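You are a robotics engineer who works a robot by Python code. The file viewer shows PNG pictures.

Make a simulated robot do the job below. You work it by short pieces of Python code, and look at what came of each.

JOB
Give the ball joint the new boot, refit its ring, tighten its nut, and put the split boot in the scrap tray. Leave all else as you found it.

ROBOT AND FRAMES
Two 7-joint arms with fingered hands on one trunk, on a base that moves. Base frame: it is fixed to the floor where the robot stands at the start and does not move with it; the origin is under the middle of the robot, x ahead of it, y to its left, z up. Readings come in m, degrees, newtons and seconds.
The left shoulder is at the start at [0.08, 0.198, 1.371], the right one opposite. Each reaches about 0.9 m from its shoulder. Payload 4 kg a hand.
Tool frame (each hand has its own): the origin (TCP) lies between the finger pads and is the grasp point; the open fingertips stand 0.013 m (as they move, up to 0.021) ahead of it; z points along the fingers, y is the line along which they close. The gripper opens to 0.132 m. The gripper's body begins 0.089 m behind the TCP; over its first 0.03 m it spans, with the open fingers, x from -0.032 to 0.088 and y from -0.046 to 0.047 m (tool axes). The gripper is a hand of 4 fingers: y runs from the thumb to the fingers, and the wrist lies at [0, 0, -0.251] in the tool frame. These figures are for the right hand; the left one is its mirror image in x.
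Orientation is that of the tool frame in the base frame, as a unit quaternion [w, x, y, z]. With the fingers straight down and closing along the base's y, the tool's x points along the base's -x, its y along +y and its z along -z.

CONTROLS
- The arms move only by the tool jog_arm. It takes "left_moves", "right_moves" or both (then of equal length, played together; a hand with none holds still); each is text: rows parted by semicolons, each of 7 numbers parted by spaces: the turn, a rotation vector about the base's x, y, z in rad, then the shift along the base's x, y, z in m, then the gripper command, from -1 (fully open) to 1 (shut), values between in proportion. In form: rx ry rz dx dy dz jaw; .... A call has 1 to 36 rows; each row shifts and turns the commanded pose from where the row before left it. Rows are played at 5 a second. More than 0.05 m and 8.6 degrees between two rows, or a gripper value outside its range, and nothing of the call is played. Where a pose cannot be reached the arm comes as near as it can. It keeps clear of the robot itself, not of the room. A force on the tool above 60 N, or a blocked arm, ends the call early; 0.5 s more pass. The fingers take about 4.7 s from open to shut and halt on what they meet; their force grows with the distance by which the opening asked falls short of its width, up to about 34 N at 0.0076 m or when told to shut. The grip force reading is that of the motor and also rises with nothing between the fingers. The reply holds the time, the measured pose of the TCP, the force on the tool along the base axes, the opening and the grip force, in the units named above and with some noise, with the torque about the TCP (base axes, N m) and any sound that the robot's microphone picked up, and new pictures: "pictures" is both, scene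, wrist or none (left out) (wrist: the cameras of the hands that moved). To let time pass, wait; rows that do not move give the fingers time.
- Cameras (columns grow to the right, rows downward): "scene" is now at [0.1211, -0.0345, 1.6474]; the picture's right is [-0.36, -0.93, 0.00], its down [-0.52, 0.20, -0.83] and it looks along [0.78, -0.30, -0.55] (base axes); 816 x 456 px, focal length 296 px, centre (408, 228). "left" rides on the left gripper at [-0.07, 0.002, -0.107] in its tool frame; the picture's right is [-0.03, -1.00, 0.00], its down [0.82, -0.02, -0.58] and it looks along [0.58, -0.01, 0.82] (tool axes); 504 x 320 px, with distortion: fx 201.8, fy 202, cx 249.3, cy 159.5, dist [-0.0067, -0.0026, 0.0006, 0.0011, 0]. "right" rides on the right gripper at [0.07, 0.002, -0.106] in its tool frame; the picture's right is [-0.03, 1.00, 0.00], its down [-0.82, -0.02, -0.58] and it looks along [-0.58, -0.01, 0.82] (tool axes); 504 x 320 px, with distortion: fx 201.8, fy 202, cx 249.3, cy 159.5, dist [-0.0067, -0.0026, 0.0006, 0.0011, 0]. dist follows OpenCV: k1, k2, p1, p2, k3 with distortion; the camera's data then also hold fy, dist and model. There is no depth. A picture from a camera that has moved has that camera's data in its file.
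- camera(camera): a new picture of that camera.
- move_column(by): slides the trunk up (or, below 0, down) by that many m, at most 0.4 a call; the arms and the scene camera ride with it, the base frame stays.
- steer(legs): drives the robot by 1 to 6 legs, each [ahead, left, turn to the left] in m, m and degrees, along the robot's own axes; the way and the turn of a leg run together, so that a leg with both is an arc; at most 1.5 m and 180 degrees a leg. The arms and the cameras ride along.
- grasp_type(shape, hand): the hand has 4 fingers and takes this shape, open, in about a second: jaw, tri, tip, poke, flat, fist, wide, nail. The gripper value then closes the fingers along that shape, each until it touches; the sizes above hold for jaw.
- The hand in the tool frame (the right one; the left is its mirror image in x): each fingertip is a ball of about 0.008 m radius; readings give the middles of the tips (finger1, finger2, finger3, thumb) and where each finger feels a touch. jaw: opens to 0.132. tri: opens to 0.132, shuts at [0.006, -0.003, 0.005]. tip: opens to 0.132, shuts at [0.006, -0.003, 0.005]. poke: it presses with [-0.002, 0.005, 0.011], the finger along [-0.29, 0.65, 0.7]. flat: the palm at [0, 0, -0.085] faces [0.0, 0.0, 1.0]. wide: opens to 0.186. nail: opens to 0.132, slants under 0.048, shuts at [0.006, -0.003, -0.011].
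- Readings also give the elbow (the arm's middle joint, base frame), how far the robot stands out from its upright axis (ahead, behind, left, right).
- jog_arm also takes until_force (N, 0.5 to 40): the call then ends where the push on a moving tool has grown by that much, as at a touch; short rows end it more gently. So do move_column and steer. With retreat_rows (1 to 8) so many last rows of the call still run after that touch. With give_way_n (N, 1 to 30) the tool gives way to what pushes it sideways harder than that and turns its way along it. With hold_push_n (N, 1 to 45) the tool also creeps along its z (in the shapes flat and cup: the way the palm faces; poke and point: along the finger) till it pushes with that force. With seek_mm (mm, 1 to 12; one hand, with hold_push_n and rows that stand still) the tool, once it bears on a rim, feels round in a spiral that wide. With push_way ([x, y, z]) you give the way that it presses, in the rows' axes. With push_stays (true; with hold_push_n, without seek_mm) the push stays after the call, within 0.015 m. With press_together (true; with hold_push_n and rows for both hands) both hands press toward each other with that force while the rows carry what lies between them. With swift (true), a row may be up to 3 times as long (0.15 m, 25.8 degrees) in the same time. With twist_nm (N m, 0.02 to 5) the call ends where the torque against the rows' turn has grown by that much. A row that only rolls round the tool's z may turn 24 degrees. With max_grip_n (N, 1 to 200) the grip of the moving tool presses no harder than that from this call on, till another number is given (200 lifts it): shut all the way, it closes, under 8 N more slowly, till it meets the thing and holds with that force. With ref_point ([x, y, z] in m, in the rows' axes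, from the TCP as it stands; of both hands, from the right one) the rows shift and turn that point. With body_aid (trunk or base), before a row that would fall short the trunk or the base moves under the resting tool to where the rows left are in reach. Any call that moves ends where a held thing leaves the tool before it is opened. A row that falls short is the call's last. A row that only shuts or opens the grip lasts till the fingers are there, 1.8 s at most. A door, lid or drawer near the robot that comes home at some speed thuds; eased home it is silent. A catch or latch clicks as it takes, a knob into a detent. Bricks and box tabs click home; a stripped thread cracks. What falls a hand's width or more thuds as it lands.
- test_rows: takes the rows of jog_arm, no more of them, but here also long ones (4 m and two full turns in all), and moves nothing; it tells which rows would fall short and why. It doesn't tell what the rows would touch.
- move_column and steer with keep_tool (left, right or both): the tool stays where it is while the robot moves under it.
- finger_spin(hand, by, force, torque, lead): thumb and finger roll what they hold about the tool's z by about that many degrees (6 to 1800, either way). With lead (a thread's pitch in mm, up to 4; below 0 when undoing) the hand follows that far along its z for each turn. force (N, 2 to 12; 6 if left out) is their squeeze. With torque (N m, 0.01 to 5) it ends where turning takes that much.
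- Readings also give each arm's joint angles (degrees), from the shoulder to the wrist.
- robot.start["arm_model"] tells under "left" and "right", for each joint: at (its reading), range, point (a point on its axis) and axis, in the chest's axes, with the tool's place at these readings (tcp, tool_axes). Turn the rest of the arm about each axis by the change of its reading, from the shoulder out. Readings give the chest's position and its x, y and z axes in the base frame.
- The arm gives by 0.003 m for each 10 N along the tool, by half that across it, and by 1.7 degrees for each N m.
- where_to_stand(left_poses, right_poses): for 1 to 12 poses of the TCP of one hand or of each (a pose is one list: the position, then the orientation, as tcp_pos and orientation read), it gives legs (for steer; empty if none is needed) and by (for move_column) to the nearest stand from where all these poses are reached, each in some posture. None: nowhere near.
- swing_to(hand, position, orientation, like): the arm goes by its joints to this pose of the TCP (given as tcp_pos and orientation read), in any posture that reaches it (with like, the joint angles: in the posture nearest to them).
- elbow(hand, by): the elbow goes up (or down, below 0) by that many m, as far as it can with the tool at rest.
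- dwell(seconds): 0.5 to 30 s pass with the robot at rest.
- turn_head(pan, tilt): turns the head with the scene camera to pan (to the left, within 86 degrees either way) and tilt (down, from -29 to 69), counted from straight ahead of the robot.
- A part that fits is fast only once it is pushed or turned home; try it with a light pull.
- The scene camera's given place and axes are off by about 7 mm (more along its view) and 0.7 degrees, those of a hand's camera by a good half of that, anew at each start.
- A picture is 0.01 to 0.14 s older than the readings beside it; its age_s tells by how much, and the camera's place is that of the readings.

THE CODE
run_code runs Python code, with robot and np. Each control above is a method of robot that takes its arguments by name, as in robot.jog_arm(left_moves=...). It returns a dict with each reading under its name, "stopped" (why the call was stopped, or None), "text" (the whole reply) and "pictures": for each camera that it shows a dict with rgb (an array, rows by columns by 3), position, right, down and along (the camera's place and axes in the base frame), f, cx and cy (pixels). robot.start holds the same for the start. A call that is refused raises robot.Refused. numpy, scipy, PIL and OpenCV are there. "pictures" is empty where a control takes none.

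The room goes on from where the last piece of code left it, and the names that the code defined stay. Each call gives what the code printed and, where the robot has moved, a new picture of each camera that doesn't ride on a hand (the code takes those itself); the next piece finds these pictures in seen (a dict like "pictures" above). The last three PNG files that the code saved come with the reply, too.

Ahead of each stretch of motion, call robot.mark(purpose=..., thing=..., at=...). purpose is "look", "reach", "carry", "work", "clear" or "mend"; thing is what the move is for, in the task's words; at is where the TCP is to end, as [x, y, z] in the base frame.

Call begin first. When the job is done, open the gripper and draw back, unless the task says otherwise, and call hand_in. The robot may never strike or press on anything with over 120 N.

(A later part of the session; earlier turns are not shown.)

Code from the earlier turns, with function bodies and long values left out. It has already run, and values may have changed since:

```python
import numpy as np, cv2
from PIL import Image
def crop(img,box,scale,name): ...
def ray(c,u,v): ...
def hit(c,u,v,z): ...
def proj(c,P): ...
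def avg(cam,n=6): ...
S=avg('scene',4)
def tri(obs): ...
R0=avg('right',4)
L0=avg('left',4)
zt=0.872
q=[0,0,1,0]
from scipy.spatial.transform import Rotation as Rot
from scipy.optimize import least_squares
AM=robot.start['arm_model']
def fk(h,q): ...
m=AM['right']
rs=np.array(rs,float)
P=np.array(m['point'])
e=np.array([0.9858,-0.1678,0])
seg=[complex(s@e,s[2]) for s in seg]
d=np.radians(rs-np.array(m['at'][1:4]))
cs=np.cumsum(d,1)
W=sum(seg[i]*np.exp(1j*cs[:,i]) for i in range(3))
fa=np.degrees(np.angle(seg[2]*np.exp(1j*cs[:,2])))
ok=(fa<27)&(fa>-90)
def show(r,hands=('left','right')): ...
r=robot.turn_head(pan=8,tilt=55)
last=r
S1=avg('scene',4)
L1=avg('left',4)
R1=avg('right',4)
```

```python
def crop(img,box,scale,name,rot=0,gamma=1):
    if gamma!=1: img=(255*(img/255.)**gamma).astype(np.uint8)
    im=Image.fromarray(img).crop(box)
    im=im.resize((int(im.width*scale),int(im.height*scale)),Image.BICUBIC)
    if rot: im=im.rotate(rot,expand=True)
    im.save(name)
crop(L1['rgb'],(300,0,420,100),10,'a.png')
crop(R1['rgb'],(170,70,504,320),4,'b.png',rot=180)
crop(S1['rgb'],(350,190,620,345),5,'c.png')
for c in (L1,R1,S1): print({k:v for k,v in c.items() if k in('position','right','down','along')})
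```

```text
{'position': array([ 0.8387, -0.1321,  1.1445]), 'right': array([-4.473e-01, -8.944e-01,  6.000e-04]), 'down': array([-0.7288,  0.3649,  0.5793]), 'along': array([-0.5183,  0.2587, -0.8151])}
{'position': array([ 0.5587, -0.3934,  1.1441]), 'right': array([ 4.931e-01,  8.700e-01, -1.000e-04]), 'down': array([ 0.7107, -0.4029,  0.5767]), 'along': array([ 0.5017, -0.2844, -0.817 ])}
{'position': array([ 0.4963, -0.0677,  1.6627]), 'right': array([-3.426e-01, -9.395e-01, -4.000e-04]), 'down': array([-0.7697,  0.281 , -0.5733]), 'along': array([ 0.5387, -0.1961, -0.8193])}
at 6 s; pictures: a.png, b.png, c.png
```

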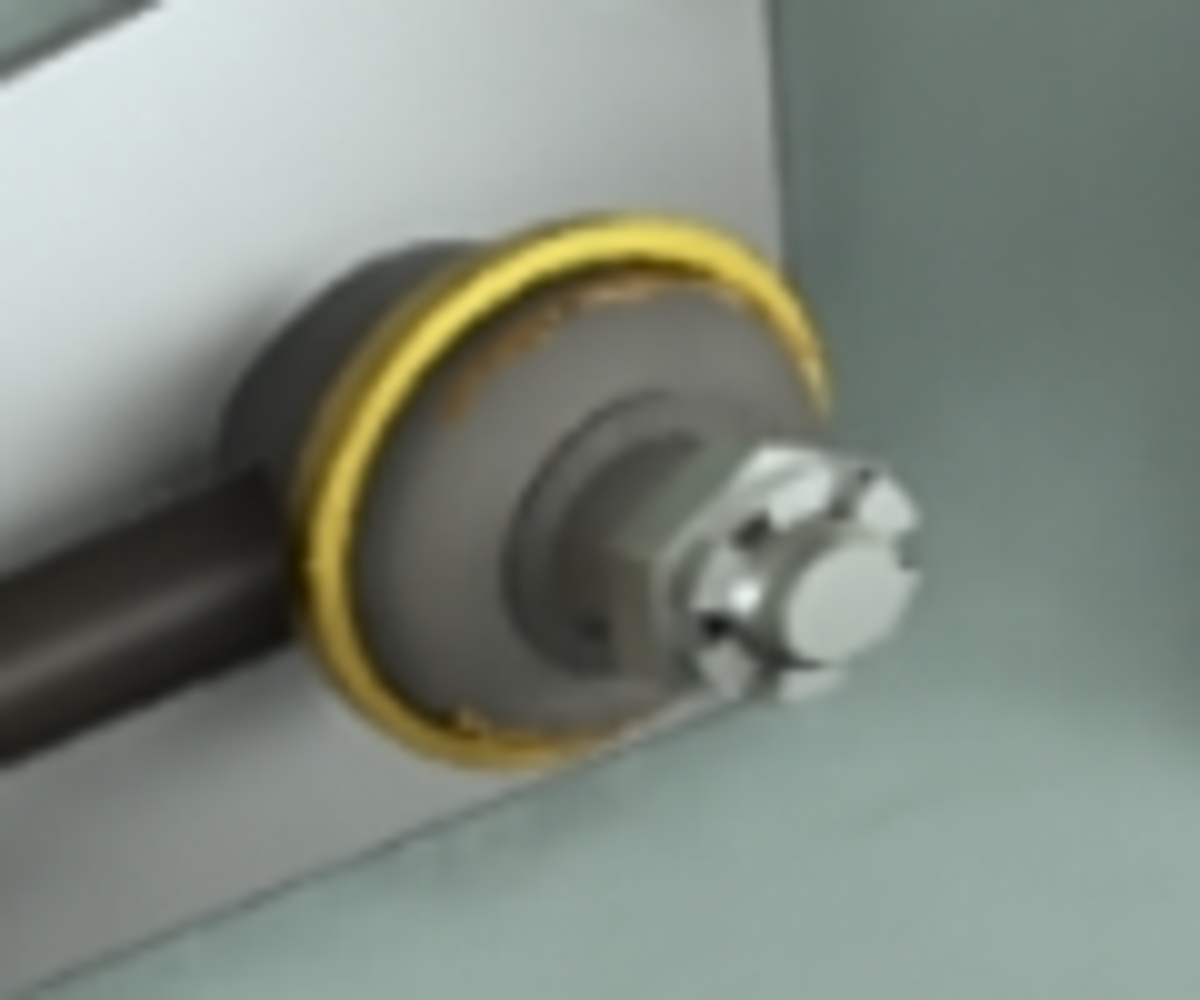

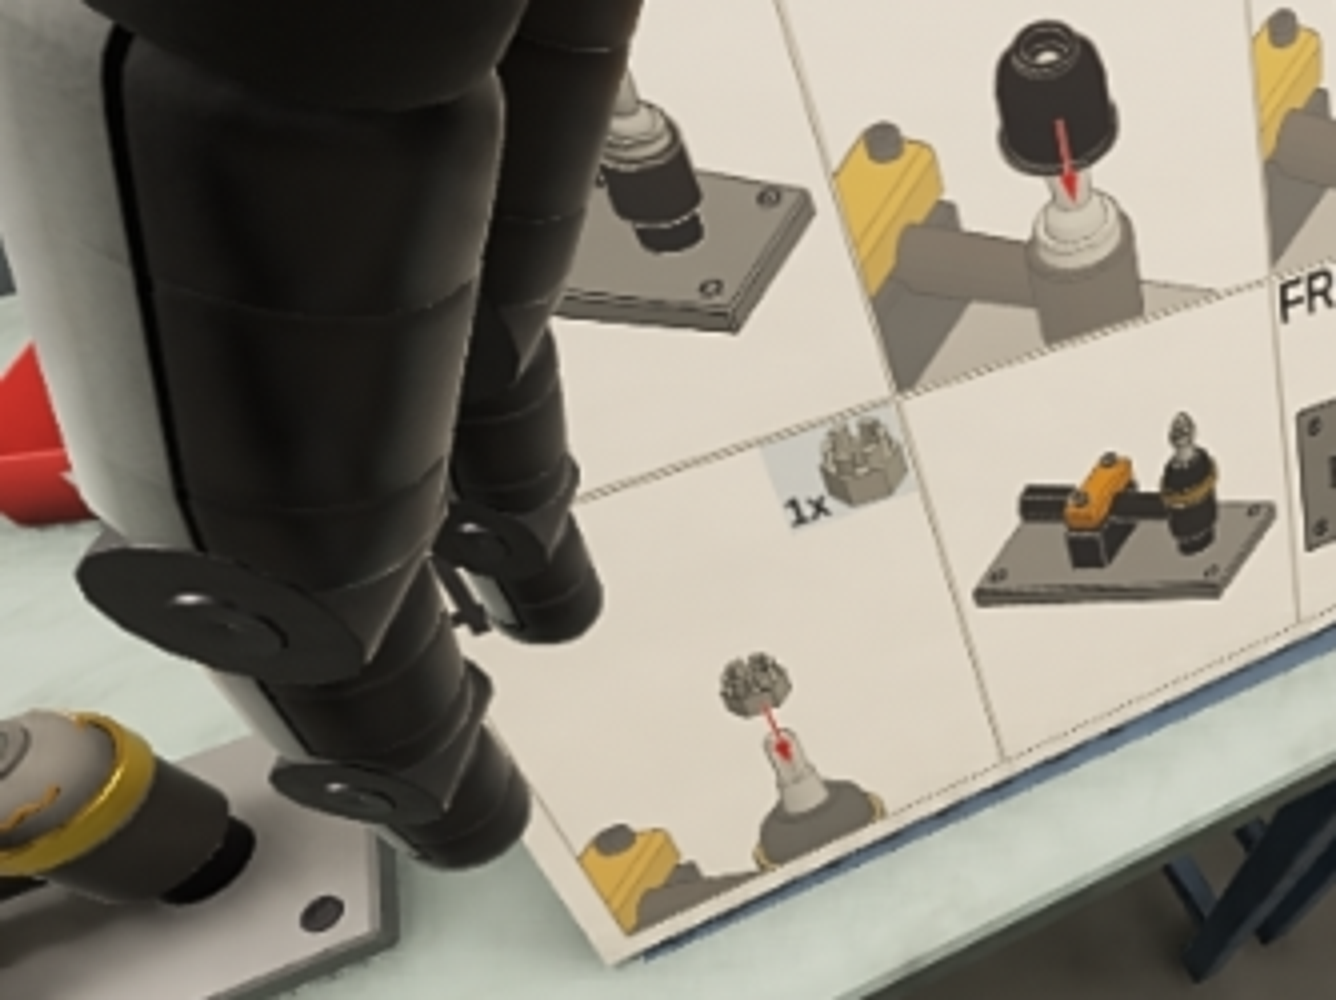

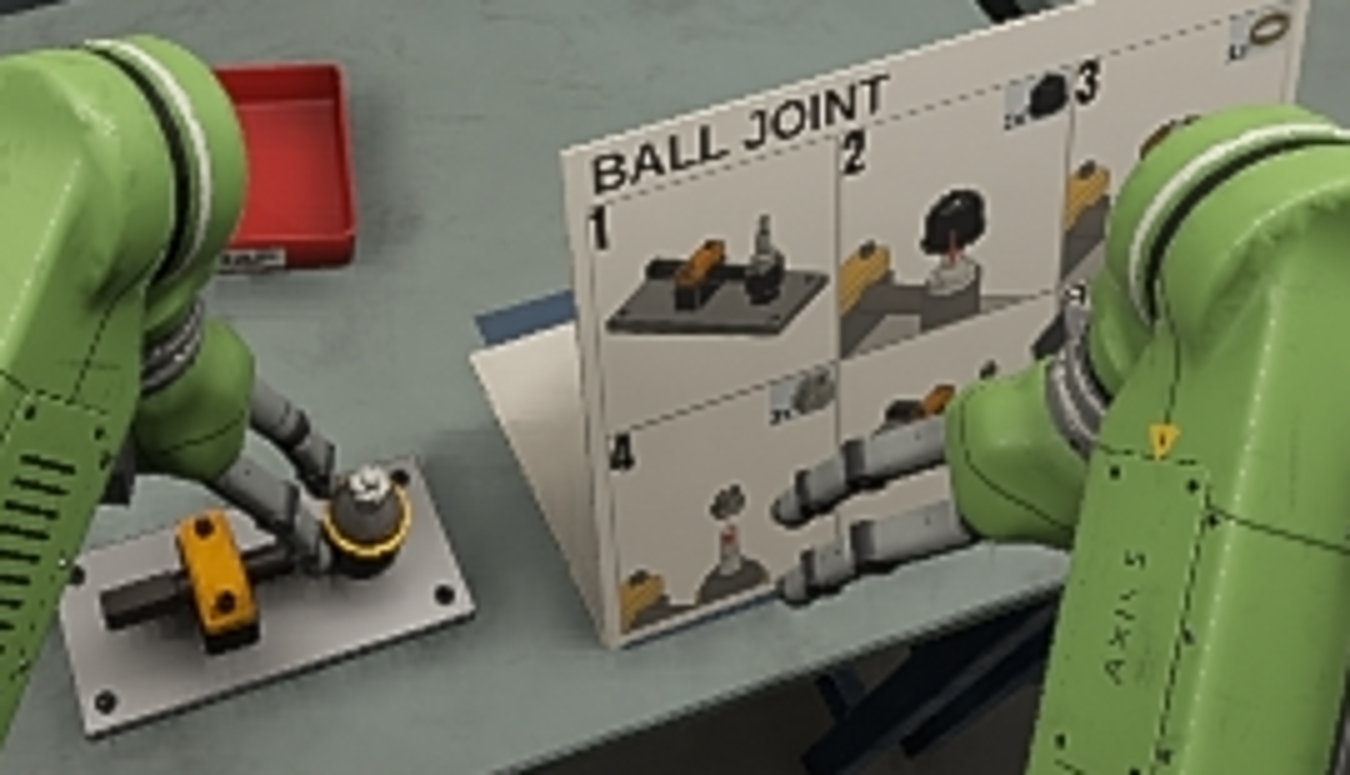

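```python
def Rq(q): return Rot.from_quat([q[1],q[2],q[3],q[0]]).as_matrix()
def pose(r,h): return np.array(r[h+'_tcp_pos'],float),Rq(r[h+'_orientation'])
def sph(c,C,rad,n=60):
    d=C-np.array(c['position']);D=np.linalg.norm(d);d/=D
    a=np.cross(d,[0.3,0.5,0.8]);a/=np.linalg.norm(a);b=np.cross(d,a)
    t=np.linspace(0,2*np.pi,n)[:,None]
    return C-d*rad*rad/D+rad*np.sqrt(1-(rad/D)**2)*(np.cos(t)*a+np.sin(t)*b)
def circ(x,y,z,rad,n=72,ph=0):
    t=np.linspace(0,2*np.pi,n+1)+ph;return np.stack([x+rad*np.cos(t),y+rad*np.sin(t),z+0*t],1)
def overlay(c,curves,box,scale,name,gamma=1,rot=False):
    img=c['rgb']
    if gamma!=1: img=(255*(img/255.)**gamma).astype(np.uint8)
    im=Image.fromarray(img).crop(box);im=np.array(im.resize((int(im.width*scale),int(im.height*scale)),Image.BICUBIC))
    cols=[(255,0,0),(0,255,0),(0,128,255),(255,0,255),(0,255,255),(255,128,0)]
    for i,cv in enumerate(curves):
        p=(proj(c,cv)-np.array(box[:2]))*scale
        cv2.polylines(im,[np.round(p*16).astype(np.int32)],False,cols[i%6],1,cv2.LINE_AA,4)
    if rot: im=im[::-1,::-1]
    Image.fromarray(im).save(name)
for c,h,n in ((L1,'left','a.png'),(R1,'right','b.png')):
    p,R=pose(last,h)
    print(h,R.T@(c['position']-p),R.T@c['right'],R.T@c['down'],R.T@c['along'])
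    overlay(c,[sph(c,p+R@np.array(t),0.008) for t in last[h+'_fingertips']],(80,95,430,215),4.5,n,gamma=0.6)
```

```text
left [-0.06788833  0.00140575 -0.10683267] [-2.52468095e-02 -9.99695744e-01 -1.64893618e-04] [ 0.81591936 -0.02048359 -0.57770751] [ 0.57749637 -0.01468425  0.81622969]
right [ 0.06913085  0.00150038 -0.10626681] [-2.90688865e-02  9.99601135e-01 -4.37764044e-04] [-0.81549163 -0.02410269 -0.57827177] [-0.57804213 -0.01641045  0.81588801]
at 6 s; pictures: a.png, b.png
```

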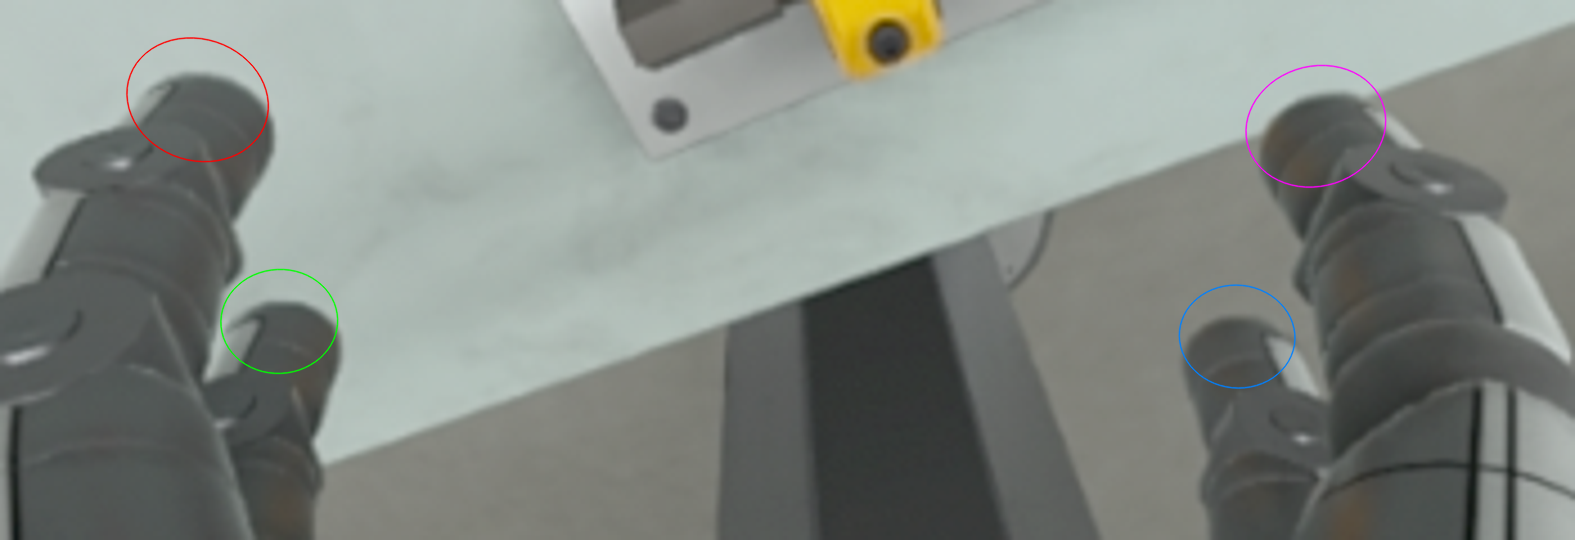

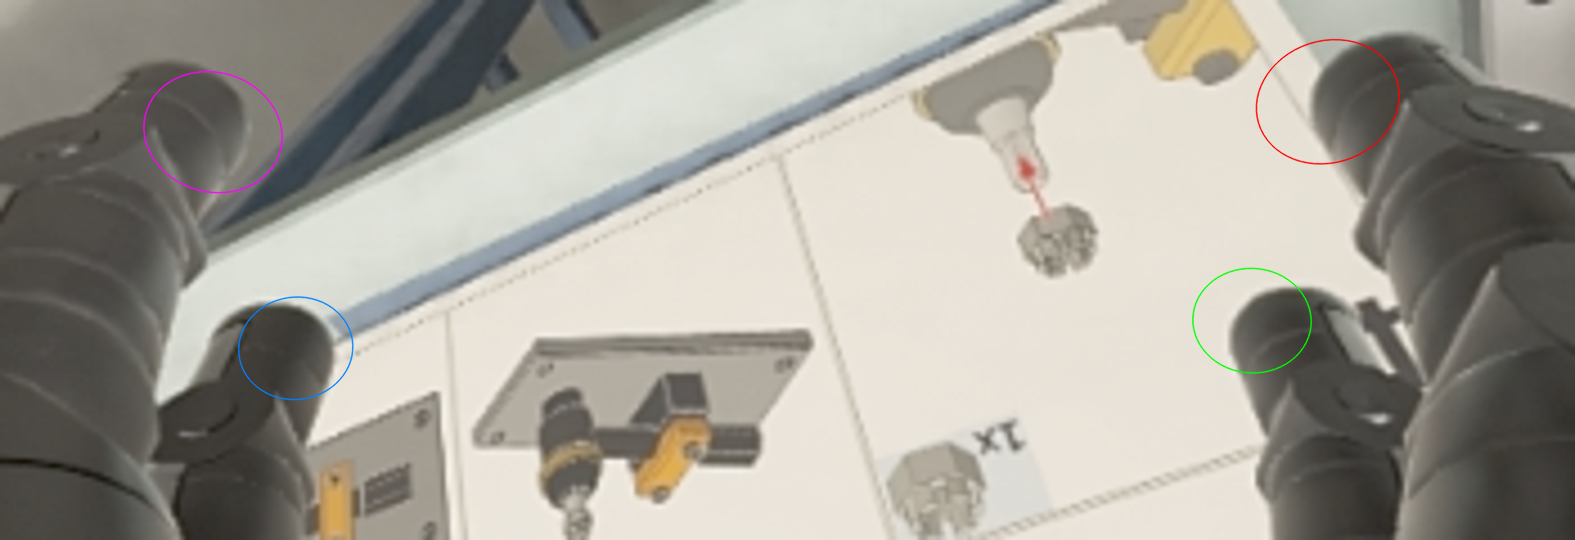

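```python
from scipy.ndimage import map_coordinates
for i in range(3):
    rr=robot.camera(camera='left'); print(rr['pictures']['left']['position'],rr['pictures']['left']['along'])
print(rr['text'])
def edge_radial(img,cx,cy,angs,r0,r1,sign=1):
    g=img.astype(float).mean(2);out=[]
    for a in np.radians(angs):
        rs=np.arange(r0,r1,0.1)
        v=map_coordinates(g,[cy+rs*np.sin(a)-.5,cx+rs*np.cos(a)-.5],order=3)
        dv=np.gradient(v); k=np.argmax(dv*sign if sign else abs(dv))
        out.append((cx+rs[k]*np.cos(a),cy+rs[k]*np.sin(a)))
    return np.array(out)
f=lambda X,Y:(80+X/4.5,95+Y/4.5)
tipsL=[(f(205,136),np.arange(-110,21,10)),(f(283,354),np.arange(-110,11,10)),(f(1243,368),np.arange(-190,-69,10)),(f(1332,153),np.arange(-200,-69,10))]
tipsR=[(f(1390,97),np.arange(-200,-79,10)),(f(1295,342),np.arange(-190,-69,10)),(f(274,357),np.arange(-20,21,10)),(f(175,125),np.arange(-110,11,10))]
EL=[edge_radial(L1['rgb'],*c,a,8,20) for c,a in tipsL]
ER=[edge_radial(R1['rgb'],*c,a,9,20) for c,a in tipsR]
def showpts(c,pts,box,scale,name,gamma=0.6):
    img=(255*(c['rgb']/255.)**gamma).astype(np.uint8)
    im=Image.fromarray(img).crop(box);im=np.array(im.resize((int(im.width*scale),int(im.height*scale)),Image.BICUBIC))
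    for p in pts: cv2.circle(im,tuple(np.round((np.array(p)-box[:2])*scale).astype(int).tolist()),2,(255,0,0),-1)
    Image.fromarray(im).save(name)
showpts(L1,np.vstack(EL),(80,95,430,215),4.5,'a.png');showpts(R1,np.vstack(ER),(80,95,430,215),4.5,'b.png')
```

```text
[ 0.8387 -0.1321  1.1445] [-0.5183  0.2587 -0.8151]
[ 0.8387 -0.1321  1.1445] [-0.5183  0.2587 -0.8151]
[ 0.8387 -0.1321  1.1445] [-0.5183  0.2587 -0.8151]
taken
at 6 s; pictures: a.png, b.png
```

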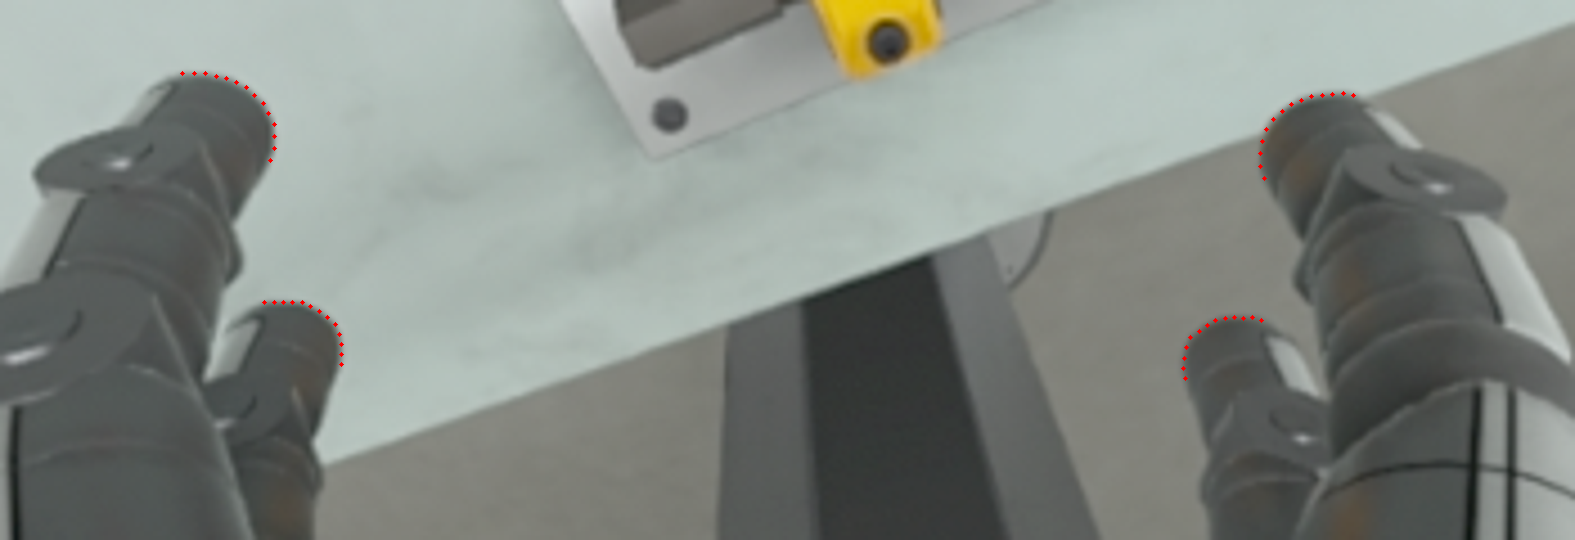

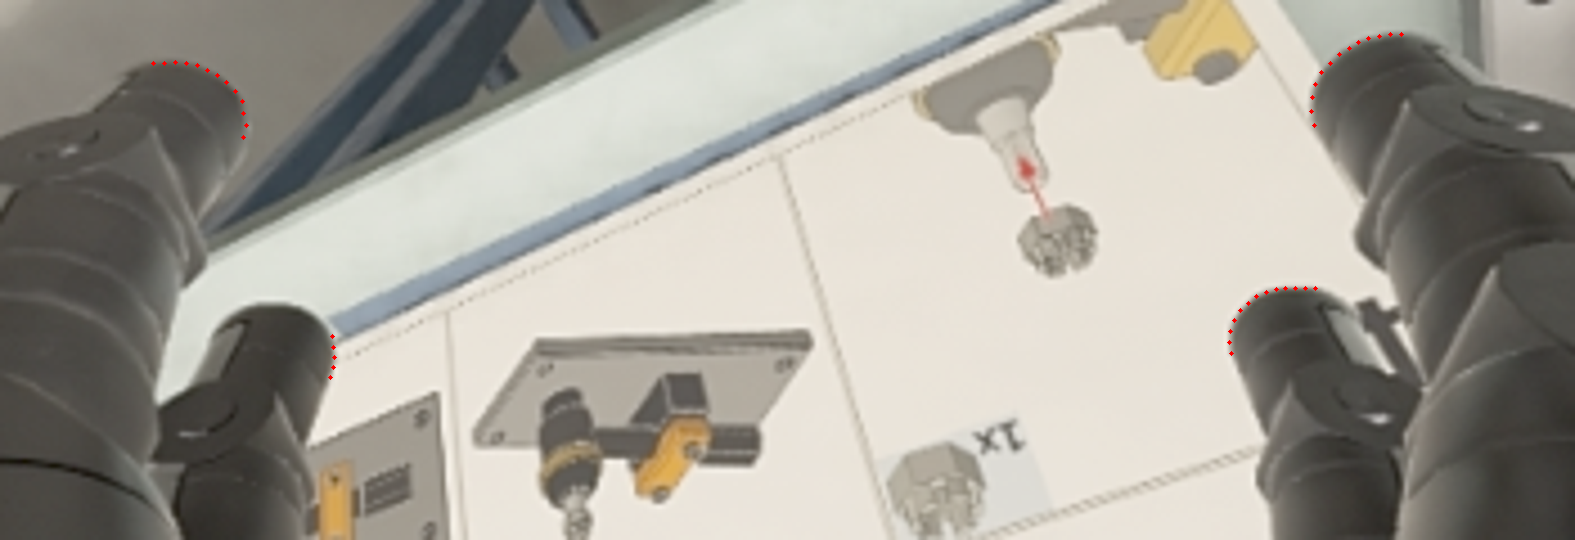

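```python
MOUNT={'left':dict(position=np.array([-0.0697,0.0017,-0.1068]),right=np.array([-0.0255,-0.9997,0.0]),down=np.array([0.8157,-0.0207,-0.578]),along=np.array([0.5779,-0.0147,0.816])),
       'right':dict(position=np.array([0.070,0.0016,-0.1062]),right=np.array([-0.0265,0.99965,0.0]),down=np.array([-0.8153,-0.0216,-0.5787]),along=np.array([-0.5785,-0.0153,0.8156]))}
def toolcam(c,h): d=dict(c);d.update(MOUNT[h]);return d
def corr(c,e):
    A=np.stack([c['right'],c['down'],c['along']],1)
    U,_,V=np.linalg.svd(A);A=U@V
    B=A@Rot.from_rotvec(e[3:6]).as_matrix();d=dict(c)
    d['position']=np.array(c['position'])+A@e[:3];d['right'],d['down'],d['along']=B.T;return d
def shift(c,s):
    Rz=Rot.from_rotvec([0,0,s[2]]).as_matrix();d=dict(c)
    d['position']=Rz@c['position']+[s[0],s[1],0]
    for k in('right','down','along'): d[k]=Rz@c[k]
    return d
OBS=[('scene',S,True,dict(NR=(400.5,316.7),FR=(394.8,300.8),NL=(342.2,332.3),FL=(339.2,315),CN=(362.8,311.7),CF=(360.2,302),T=(386.4,290.3))),
 ('scene',S1,False,dict(NR=(438.8,308.8),FR=(430.2,285.4),NL=(370.8,330.4),CN=(395.2,310.2),CF=(390.8,295.2),T=(423.6,286.4))),
 ('right',R0,True,dict(NR=(257.9,266.75),FR=(256,283.25),NL=(350,268.6),FL=(340,284.5),CN=(320.9,300.2),CF=(315.75,309.2))),
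 ('left',L1,False,dict(FL=(202,71.6),NL=(228.7,120.6),CF=(262.8,66.4),CN=(277.4,104.6),T=(384.5,60))),
 ('right',R1,False,dict(NR=(423.6,91.2)))]
TIPS=[('left',L1,EL,last['left_fingertips']),('right',R1,ER,last['right_fingertips'])]
CI={'scene':0,'left':6,'right':12}
def bundle(extra=None,verbose=True):
    names=sorted({k for o in OBS for k in o[3]})
    def res(x):
        out=[]
        for cam,c,old,ob in OBS:
            cc=corr(c,x[CI[cam]:CI[cam]+6])
            if old: cc=shift(cc,x[18:21])
            for k,uv in ob.items():
                i=22+3*names.index(k);out+=list((proj(cc,x[i:i+3])[0]-uv)/0.5)
        for h,c,E,T in TIPS:
            cc=corr(toolcam(c,h),x[CI[h]:CI[h]+6])
            for e,t in zip(E,T):
                for u,v in e[::2]:
                    o,d=ray(cc,u,v);out.append((np.linalg.norm(np.cross(np.array(t)-o,d))-0.008-x[21])/0.0005)
        out+=list(x[0:6]/[.006,.006,.01,.01,.01,.01])
        for i in(6,12): out+=list(x[i:i+6]/[.004,.004,.007,.007,.007,.007])
        out+=list(x[18:22]/[.004,.004,.005,.0005])
        if extra: out+=list(extra(x,{k:x[22+3*i:25+3*i] for i,k in enumerate(names)}))
        return np.array(out)
    x0=np.r_[np.zeros(22),np.tile([0.76,-0.15,0.9],len(names))]
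    s=least_squares(res,x0,x_scale=0.001,diff_step=None)
    sd=np.sqrt(np.diag(np.linalg.inv(s.jac.T@s.jac)))
    E={k:s.x[i:i+6] for k,i in CI.items()};P={k:s.x[22+3*i:25+3*i] for i,k in enumerate(names)}
    if verbose:
        print('rms',np.sqrt(np.mean(s.fun**2)),'max',abs(s.fun).max(),np.round(s.x[18:22],4))
        for k in E: print(k,np.round(E[k],4))
        for i,k in enumerate(names): print(k,np.round(P[k],4),np.round(sd[22+3*i:25+3*i],4))
    return E,P
ERR,PT=bundle()
```

```text
rms 0.6090683340664832 max 1.8572628958361743 [-0.0009 -0.0005  0.0001  0.0002]
scene [-0.001  -0.0015 -0.0038  0.0059  0.0011  0.0083]
left [-0.0006 -0.0026  0.0019  0.0053 -0.001   0.0022]
right [-0.0013 -0.0017  0.0105 -0.0029 -0.0009 -0.006 ]
CF [ 0.7994 -0.1269  0.9294] [0.0007 0.0006 0.0016]
CN [ 0.7574 -0.125   0.9287] [0.0008 0.0006 0.0015]
FL [ 0.8178 -0.056   0.8766] [0.001  0.0009 0.002 ]
FR [ 0.8091 -0.2469  0.8768] [0.0022 0.0012 0.0021]
NL [ 0.7466 -0.0525  0.8761] [0.001  0.0009 0.0018]
NR [ 0.737  -0.2424  0.8758] [0.0012 0.001  0.0015]
T [ 0.7724 -0.21    0.9776] [0.0007 0.0009 0.0016]
at 6 s; pictures: none, as the robot has not moved
```

```python
cL=corr(L1,ERR['left']);cR=corr(R1,ERR['right']);cS=corr(S1,ERR['scene']);cR0=corr(R0,ERR['right'])
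ax=PT['T'][:2]
def fitz(c,pts,ax,z0):
    def res(x): return [(np.linalg.norm(hit(c,u,v,x[0])[:2]-ax)-x[1])*1000 for u,v in pts]
    s=least_squares(res,[z0,0.02]);return np.round(s.x,4),np.round(s.fun,2)
g=lambda L:[(300+X/10,Y/10) for X,Y in L]
print('ring top outer',fitz(cL,g([(312,560),(345,440),(420,320),(520,248),(630,215),(740,240),(810,325),(830,400),(340,670),(420,750),(520,768)]),ax,0.93))
print('ring top inner',fitz(cL,g([(350,560),(380,450),(445,345),(530,285),(630,258),(720,275),(375,660),(440,725)]),ax,0.93))
print('neck',fitz(cL,g([(505,560),(545,465),(640,397),(540,650)]),ax,0.95))
print('hex top corners',fitz(cL,g([(655,565),(765,450),(660,680)]),ax,0.97))
print('hex bottom corners',fitz(cL,g([(610,550),(715,440),(615,665)]),ax,0.96))
print('crown top',fitz(cL,g([(705,585),(800,480),(885,478),(918,520),(705,665),(735,695),(800,698)]),ax,0.975))
for X,Y in [(655,565),(765,450),(660,680)]:
    p=hit(cL,*g([(X,Y)])[0],0.969)[:2]-ax;print(p,np.degrees(np.arctan2(p[1],p[0])))
cur=[circ(*ax,0.934,0.0225),circ(*ax,0.926,0.0225),circ(*ax,0.95,0.01),circ(*ax,0.969,0.0098),circ(*ax,0.874,0.014)]
overlay(cL,cur,(300,0,420,100),10,'a.png');overlay(cR,cur,(400,70,504,160),10,'b.png');overlay(cR0,cur,(240,250,320,320),12,'c.png')
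```

```text
ring top outer (array([0.9306, 0.0229]), array([ 0.17, -0.12,  0.38,  0.16,  0.26,  0.22,  0.02,  0.25, -0.53,
       -0.52, -0.29]))
ring top inner (array([0.9318, 0.02  ]), array([ 0.  , -0.2 ,  0.42,  0.18,  0.07,  0.23, -0.4 , -0.3 ]))
neck (array([0.9441, 0.0108]), array([ 0.06, -0.06,  0.01, -0.01]))
hex top corners (array([0.9682, 0.0099]), array([ 0.03, -0.1 ,  0.07]))
hex bottom corners (array([0.9611, 0.0101]), array([ 0.08, -0.25,  0.17]))
crown top (array([0.9728, 0.0081]), array([-0.06,  0.04,  0.04,  0.01,  0.03,  0.01, -0.06]))
[0.00560621 0.00867756] 57.13516725703253
[1.00315068e-02 2.88181843e-05] 0.16459698723496388
[-0.00315533  0.00962199] 108.15581585316198
at 6 s; pictures: a.png, b.png, c.png
```

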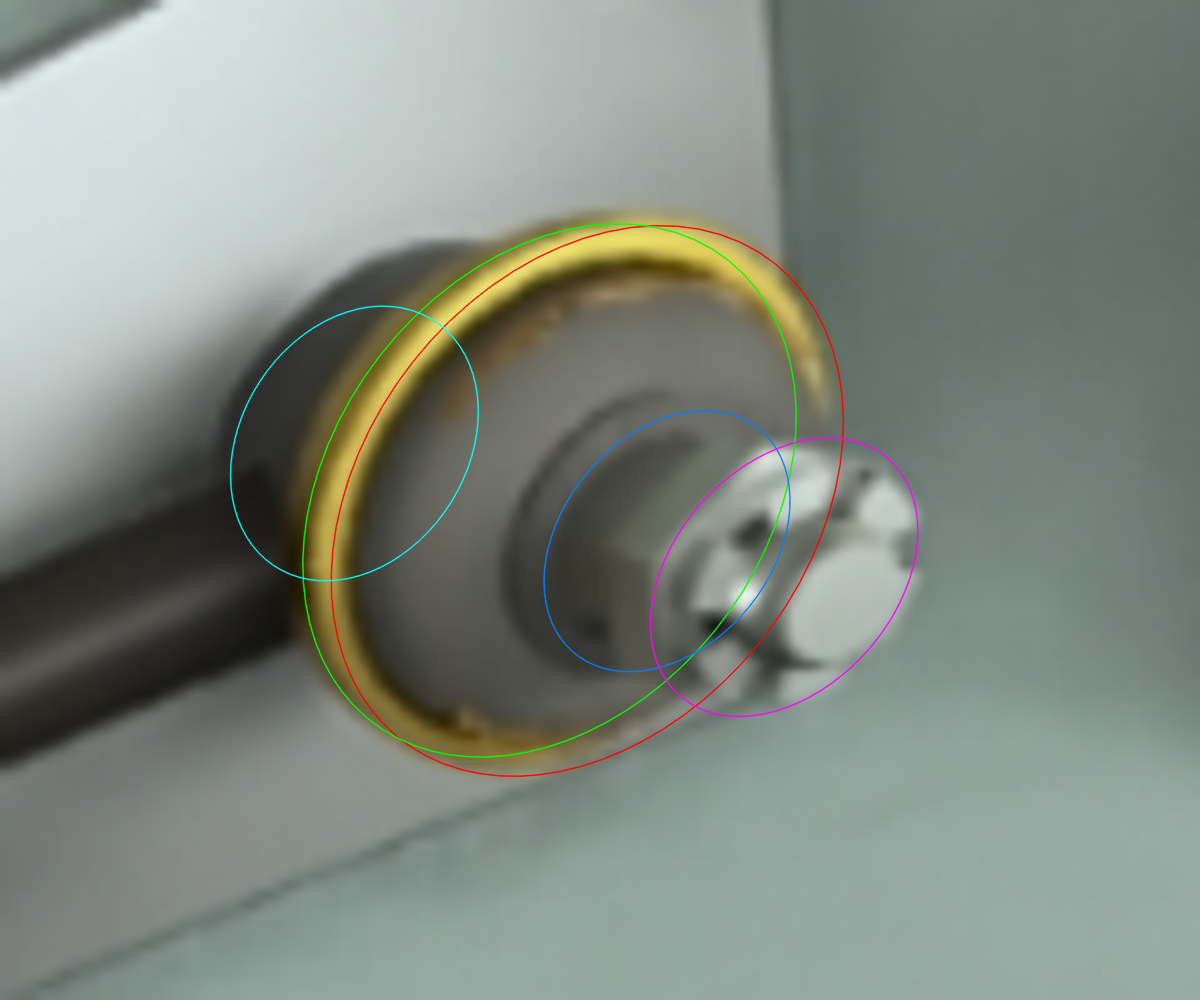

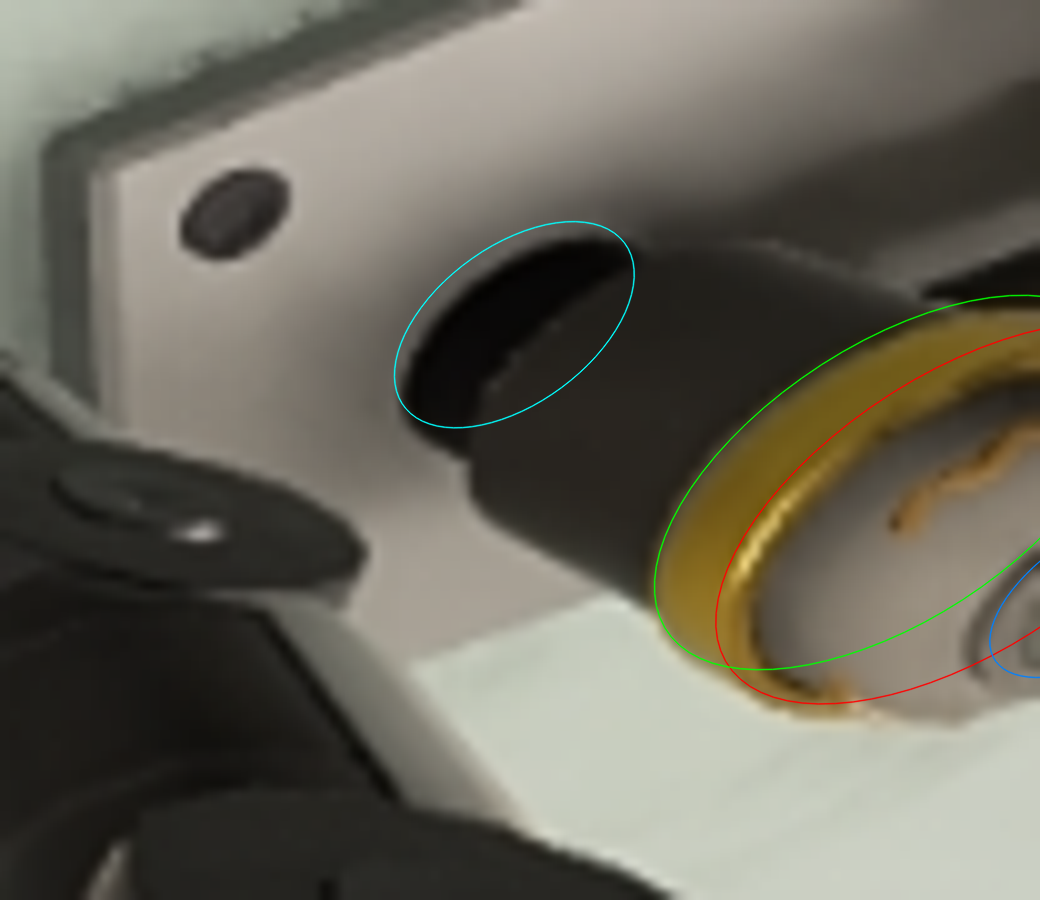

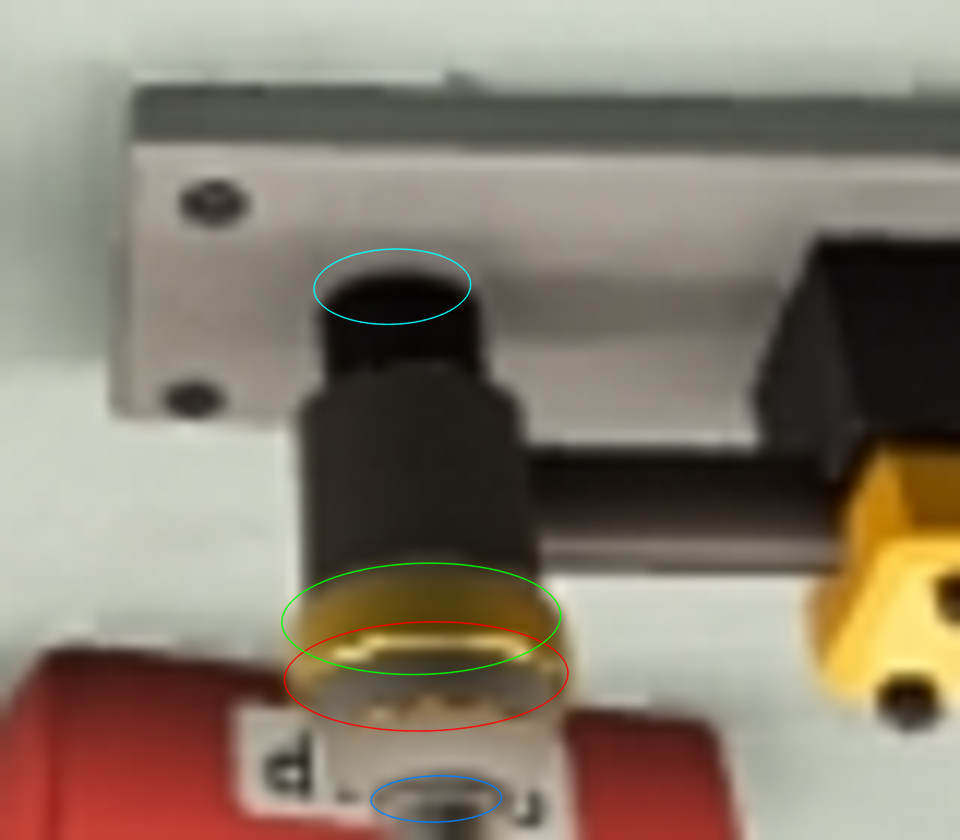

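```python
def Rdown(psi): return Rot.from_rotvec([0,0,np.radians(psi)]).as_matrix()@np.diag([-1.,1,-1])
def gv(w): return float(np.clip(1-2*w/0.132,-1,1))
def rows_txt(rows): return '; '.join(' '.join('%.5f'%v for v in r) for r in rows)
def path(p0,R0_,pts,R1_,n,g,rot_span=(0,1),smooth=2):
    P=np.array([p0]+list(pts),float)
    for _ in range(smooth if len(P)>2 else 0):
        Q=[P[0]]
        for i in range(len(P)-1):
            a,b=P[i],P[i+1];Ln=np.linalg.norm(b-a);k=min(0.25,0.02/max(Ln,1e-9))
            if i>0: Q.append(a+k*(b-a))
            if i<len(P)-2: Q.append(b-k*(b-a))
        Q.append(P[-1]);P=np.array(Q)
    s=np.r_[0,np.cumsum(np.linalg.norm(np.diff(P,axis=0),axis=1))]
    t=np.linspace(0,1,n+1);u=0.35*t+0.65*(3*t*t-2*t**3)
    X=np.stack([np.interp(u*s[-1],s,P[:,k]) for k in range(3)],1)
    w=np.clip((t-rot_span[0])/(rot_span[1]-rot_span[0]),0,1);w=0.6*w+0.4*(3*w*w-2*w**3)
    rv=Rot.from_matrix(R1_@R0_.T).as_rotvec()
    G=np.broadcast_to(g,n)
    return [list(rv*(w[i+1]-w[i]))+list(X[i+1]-X[i])+[G[i]] for i in range(n)]
LOG=[]
def jog(left=None,right=None,**k):
    global last
    a={}
    if left is not None: a['left_moves']=rows_txt(left)
    if right is not None: a['right_moves']=rows_txt(right)
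    last=robot.jog_arm(**a,**k);LOG.append(last)
    show(last,[h for h,v in(('left',left),('right',right)) if v is not None]);return last
def test(left=None,right=None):
    a={}
    if left is not None: a['left_moves']=rows_txt(left)
    if right is not None: a['right_moves']=rows_txt(right)
    t=robot.test_rows(**a)['text'];print('TEST',t);return t
def campose(c,h):
    A=np.stack([c['right'],c['down'],c['along']],1);M=np.stack([MOUNT[h][k] for k in('right','down','along')],1)
    U,_,V=np.linalg.svd(A@np.linalg.inv(M));R=U@V
    return np.array(c['position'])-R@MOUNT[h]['position'],R
print(last['left_tcp_pos'],campose(L1,'left')[0],last['right_tcp_pos'],campose(R1,'right')[0])
AX=np.array([0.774,-0.2088])
Rn=Rdown(57)
tgt=np.r_[AX,1.012]-Rn@np.array([-0.006,-0.003,0])
p,R=pose(last,'left')
rows=path(p,R,[(p+tgt)/2+[0,0,0.008],tgt],Rn,15,gv(0.036))
test(left=rows)
```

```text
[0.7779, -0.1014, 1.0378] [ 0.77620176 -0.10082863  1.03780749] [0.6189, -0.427, 1.0377] [ 0.61951019 -0.42758374  1.03772993]
TEST every row is in reach
left fingertips at the last pose, as now bent (base frame): [[0.714, -0.157, 1.006], [0.695, -0.187, 1.006], [0.819, -0.267, 1.006], [0.838, -0.237, 1.006]]
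at 6 s; pictures: scene
```

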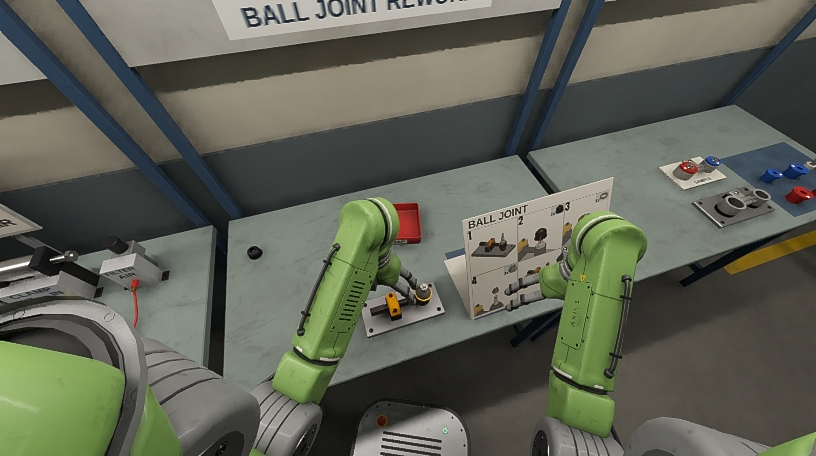

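```python
robot.mark(purpose="reach",thing="nut",at=[float(tgt[0]),float(tgt[1]),0.974])
last=robot.grasp_type(shape='tip',hand='left');show(last)
p,R=pose(last,'left')
rows=path(p,R,[(p+tgt)/2+[0,0,0.008],tgt],Rn,15,gv(0.036))
jog(left=rows)
L2=avg('left',4);print(tgt,campose(L2,'left')[0])
c=corr(L2,ERR['left']);p,R=campose(L2,'left')
overlay(c,[sph(c,p+R@np.array(t),0.008) for t in last['left_fingertips']]+[circ(*AX,0.981,0.005),circ(*AX,0.934,0.0225)],(0,0,504,320),2.5,'a.png')
crop(L2['rgb'],(190,60,320,190),8,'b.png')
```

```text
clock: 6.4
left_tcp_pos: [0.7779, -0.1014, 1.0377]
left_orientation: [-0.001, 0.242, 0.97, 0.0]
left_force: [0.9, 0.1, -0.6]
left_ft_torque: [0.01, -0.02, -0.02]
left_opening: 0.1319
left_gripper_force: 0.1
left_shape: tip
left_fingertips: [[-0.0175, 0.0746, 0.0053], [0.0185, 0.0736, 0.0045], [0.0178, -0.0746, 0.0046], [-0.0176, -0.0736, 0.0048]]
left_joint angles: [-16.3, -45.3, 83.1, 77.5, 113.8, 155.1, -139.9]
right_tcp_pos: [0.6189, -0.427, 1.0377]
right_orientation: [-0.001, 0.241, 0.971, 0.0]
right_force: [0.2, -0.2, 0.2]
right_ft_torque: [0.03, 0.02, -0.02]
right_opening: 0.1319
right_gripper_force: 0.0
right_shape: jaw
right_fingertips: [[0.0182, 0.0742, 0.0054], [-0.0172, 0.0739, 0.0046], [-0.0181, -0.074, 0.0044], [0.0184, -0.0735, 0.0051]]
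right_joint angles: [9.7, -39.9, 77.0, 80.8, 106.2, 163.5, 6.5]
trunk travel left (down, up): [-0.828, 0.012]
robot x, y, heading: [0.3975, -0.0264, -27.8]
chest position: [0.3972, -0.0273, 1.4193]
clock: 10.6
left_tcp_pos: [0.7653, -0.2124, 1.0112]
left_orientation: [0.002, -0.475, 0.88, 0.001]
left_force: [-0.7, 0.1, 0.9]
left_ft_torque: [0.0, 0.01, 0.0]
left_opening: 0.0367
left_gripper_force: 0.1
left_shape: tip
left_fingertips: [[-0.0175, 0.0252, 0.0042], [0.0177, 0.0254, 0.0047], [0.018, -0.0255, 0.0048], [-0.0182, -0.0261, 0.0052]]
left_joint angles: [-29.6, -20.7, 67.8, 66.7, 117.4, 150.6, -38.1]
left joints allow a turn about the tool's z of: [150.0, -220.0]
trunk travel left (down, up): [-0.828, 0.012]
robot x, y, heading: [0.3975, -0.0264, -27.8]
chest position: [0.398, -0.0272, 1.4195]
[ 0.76821615 -0.21219811  1.012     ] [ 0.76595886 -0.21168796  1.01119504]
at 11 s; pictures: scene, a.png, b.png
```

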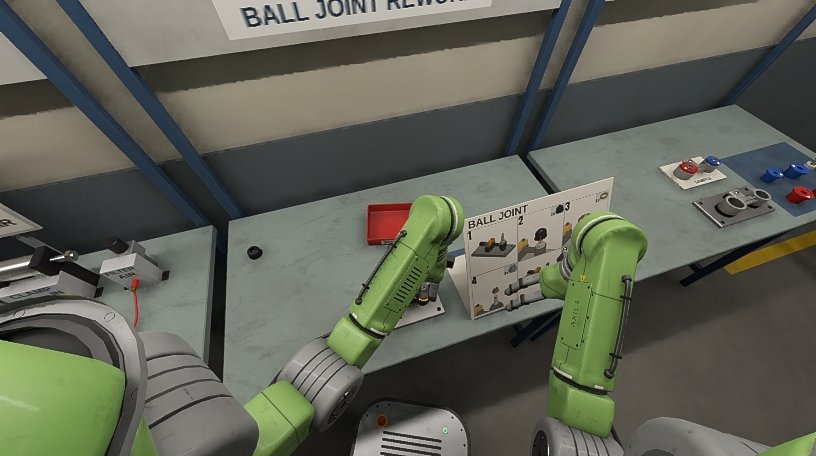

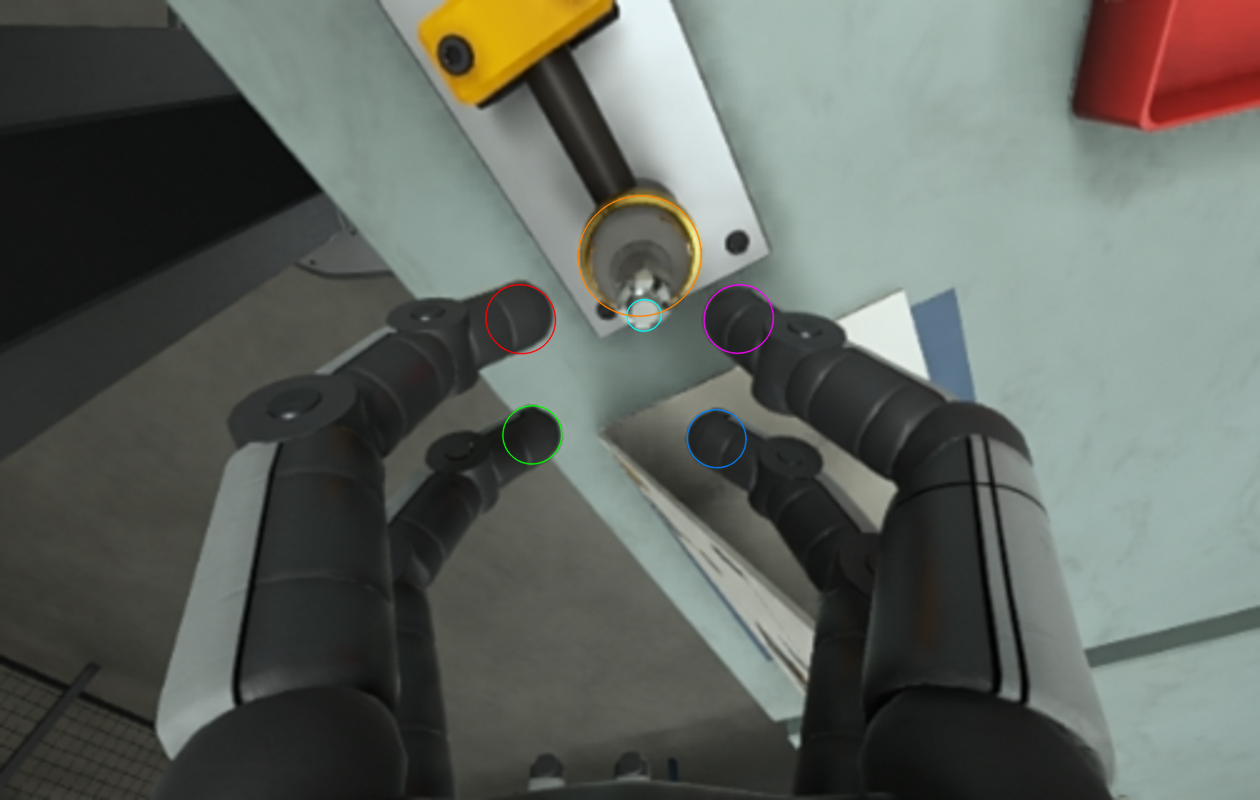

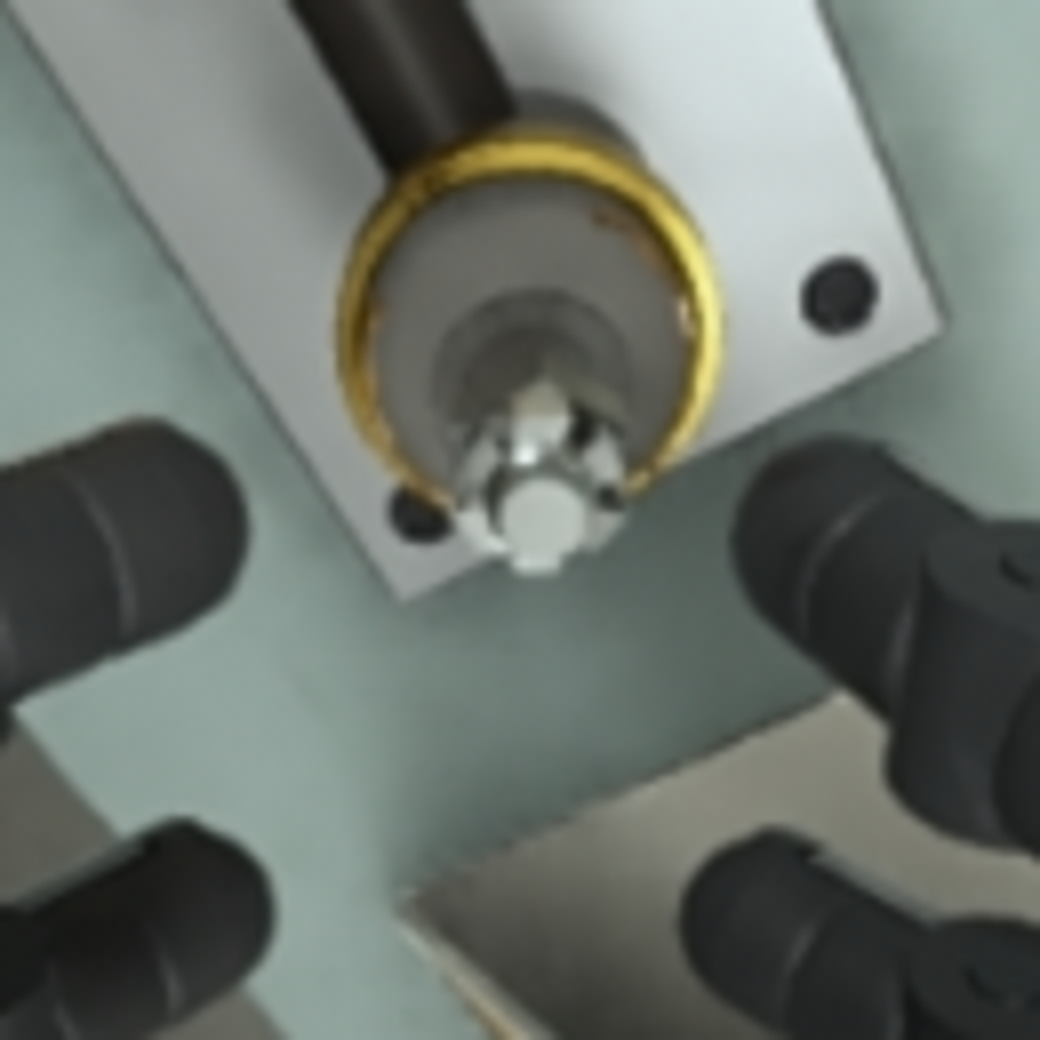

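```python
def fitc(c,pts,z):
    Q=np.array([hit(c,u,v,z)[:2] for u,v in pts])
    s=least_squares(lambda x:(np.linalg.norm(Q-x[:2],axis=1)-x[2])*1000,np.r_[Q.mean(0),0.02]);return s.x,np.std(s.fun)
cL2=corr(L2,ERR['left'])
g2=lambda L:[(190+X/8,60+Y/8) for X,Y in L]
a2=fitc(cL2,g2([(352,345),(385,235),(450,175),(530,153),(610,175),(680,240),(710,335),(690,425),(645,483),(385,448),(430,497)]),0.934);print(a2)
a1=fitc(cL,g([(330,560),(360,445),(432,332),(525,265),(630,237),(730,258),(795,325),(818,385),(357,665),(430,738),(520,755)]),0.934);print(a1)
g3=lambda L:[(400+X/10,70+Y/10) for X,Y in L]
a3=fitc(cR,g3([(738,620),(752,550),(810,478),(890,415),(980,368),(1035,352),(765,685),(830,708)]),0.934);print(a3)
OBS=OBS[:5]
OBS[3][3]['RG']=tuple(proj(cL,np.r_[a1[0][:2],0.934])[0])
OBS[4][3]['RG']=tuple(proj(cR,np.r_[a3[0][:2],0.934])[0])
OBS.append(('left',L2,False,dict(T=(257.6,124.75),FR=(294.9,96.9),NR=(243,123.8),CN=(182,22),RG=tuple(proj(cL2,np.r_[a2[0][:2],0.934])[0]))))
E2=[edge_radial(L2['rgb'],190+140/8,60+528/8,np.arange(-80,61,10),9,18),edge_radial(L2['rgb'],190+180/8,60+915/8,np.arange(-70,51,10),8,16),
    edge_radial(L2['rgb'],190+775/8,60+920/8,np.arange(-220,-99,10),8,16),edge_radial(L2['rgb'],190+840/8,60+542/8,np.arange(-220,-89,10),9,18)]
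TIPS=TIPS[:2]+[('left',L2,E2,last['left_fingertips'])]
ERR,PT=bundle()
```

```text
(array([ 0.77442562, -0.20909734,  0.02104912]), np.float64(0.44213087267680495))
(array([ 0.77356844, -0.20915909,  0.02124038]), np.float64(0.18419268341436865))
(array([ 0.77409584, -0.20929755,  0.02154674]), np.float64(0.35002714194199))
rms 0.8362621121593823 max 3.867566795805768 [ 0.0004 -0.0003  0.0004  0.    ]
scene [-0.0017 -0.0044  0.0022  0.0005  0.0009  0.008 ]
left [ 0.0002 -0.0016  0.0022  0.0113 -0.0056  0.0009]
right [-0.0016 -0.001   0.0103  0.0009  0.0014 -0.0053]
CF [ 0.7997 -0.1266  0.9288] [0.0005 0.0005 0.0014]
CN [ 0.7578 -0.1248  0.9283] [0.0005 0.0004 0.0013]
FL [ 0.8185 -0.0554  0.8758] [0.0007 0.0008 0.0018]
FR [ 0.8088 -0.2447  0.8758] [0.0006 0.0007 0.0015]
NL [ 0.7472 -0.0521  0.8757] [0.0008 0.0008 0.0016]
NR [ 0.7374 -0.241   0.8751] [0.0006 0.0005 0.001 ]
RG [ 0.7741 -0.2087  0.9346] [0.0004 0.0004 0.0009]
T [ 0.7734 -0.2091  0.9787] [0.0005 0.0007 0.0015]
at 11 s; pictures: none, as the robot has not moved
```

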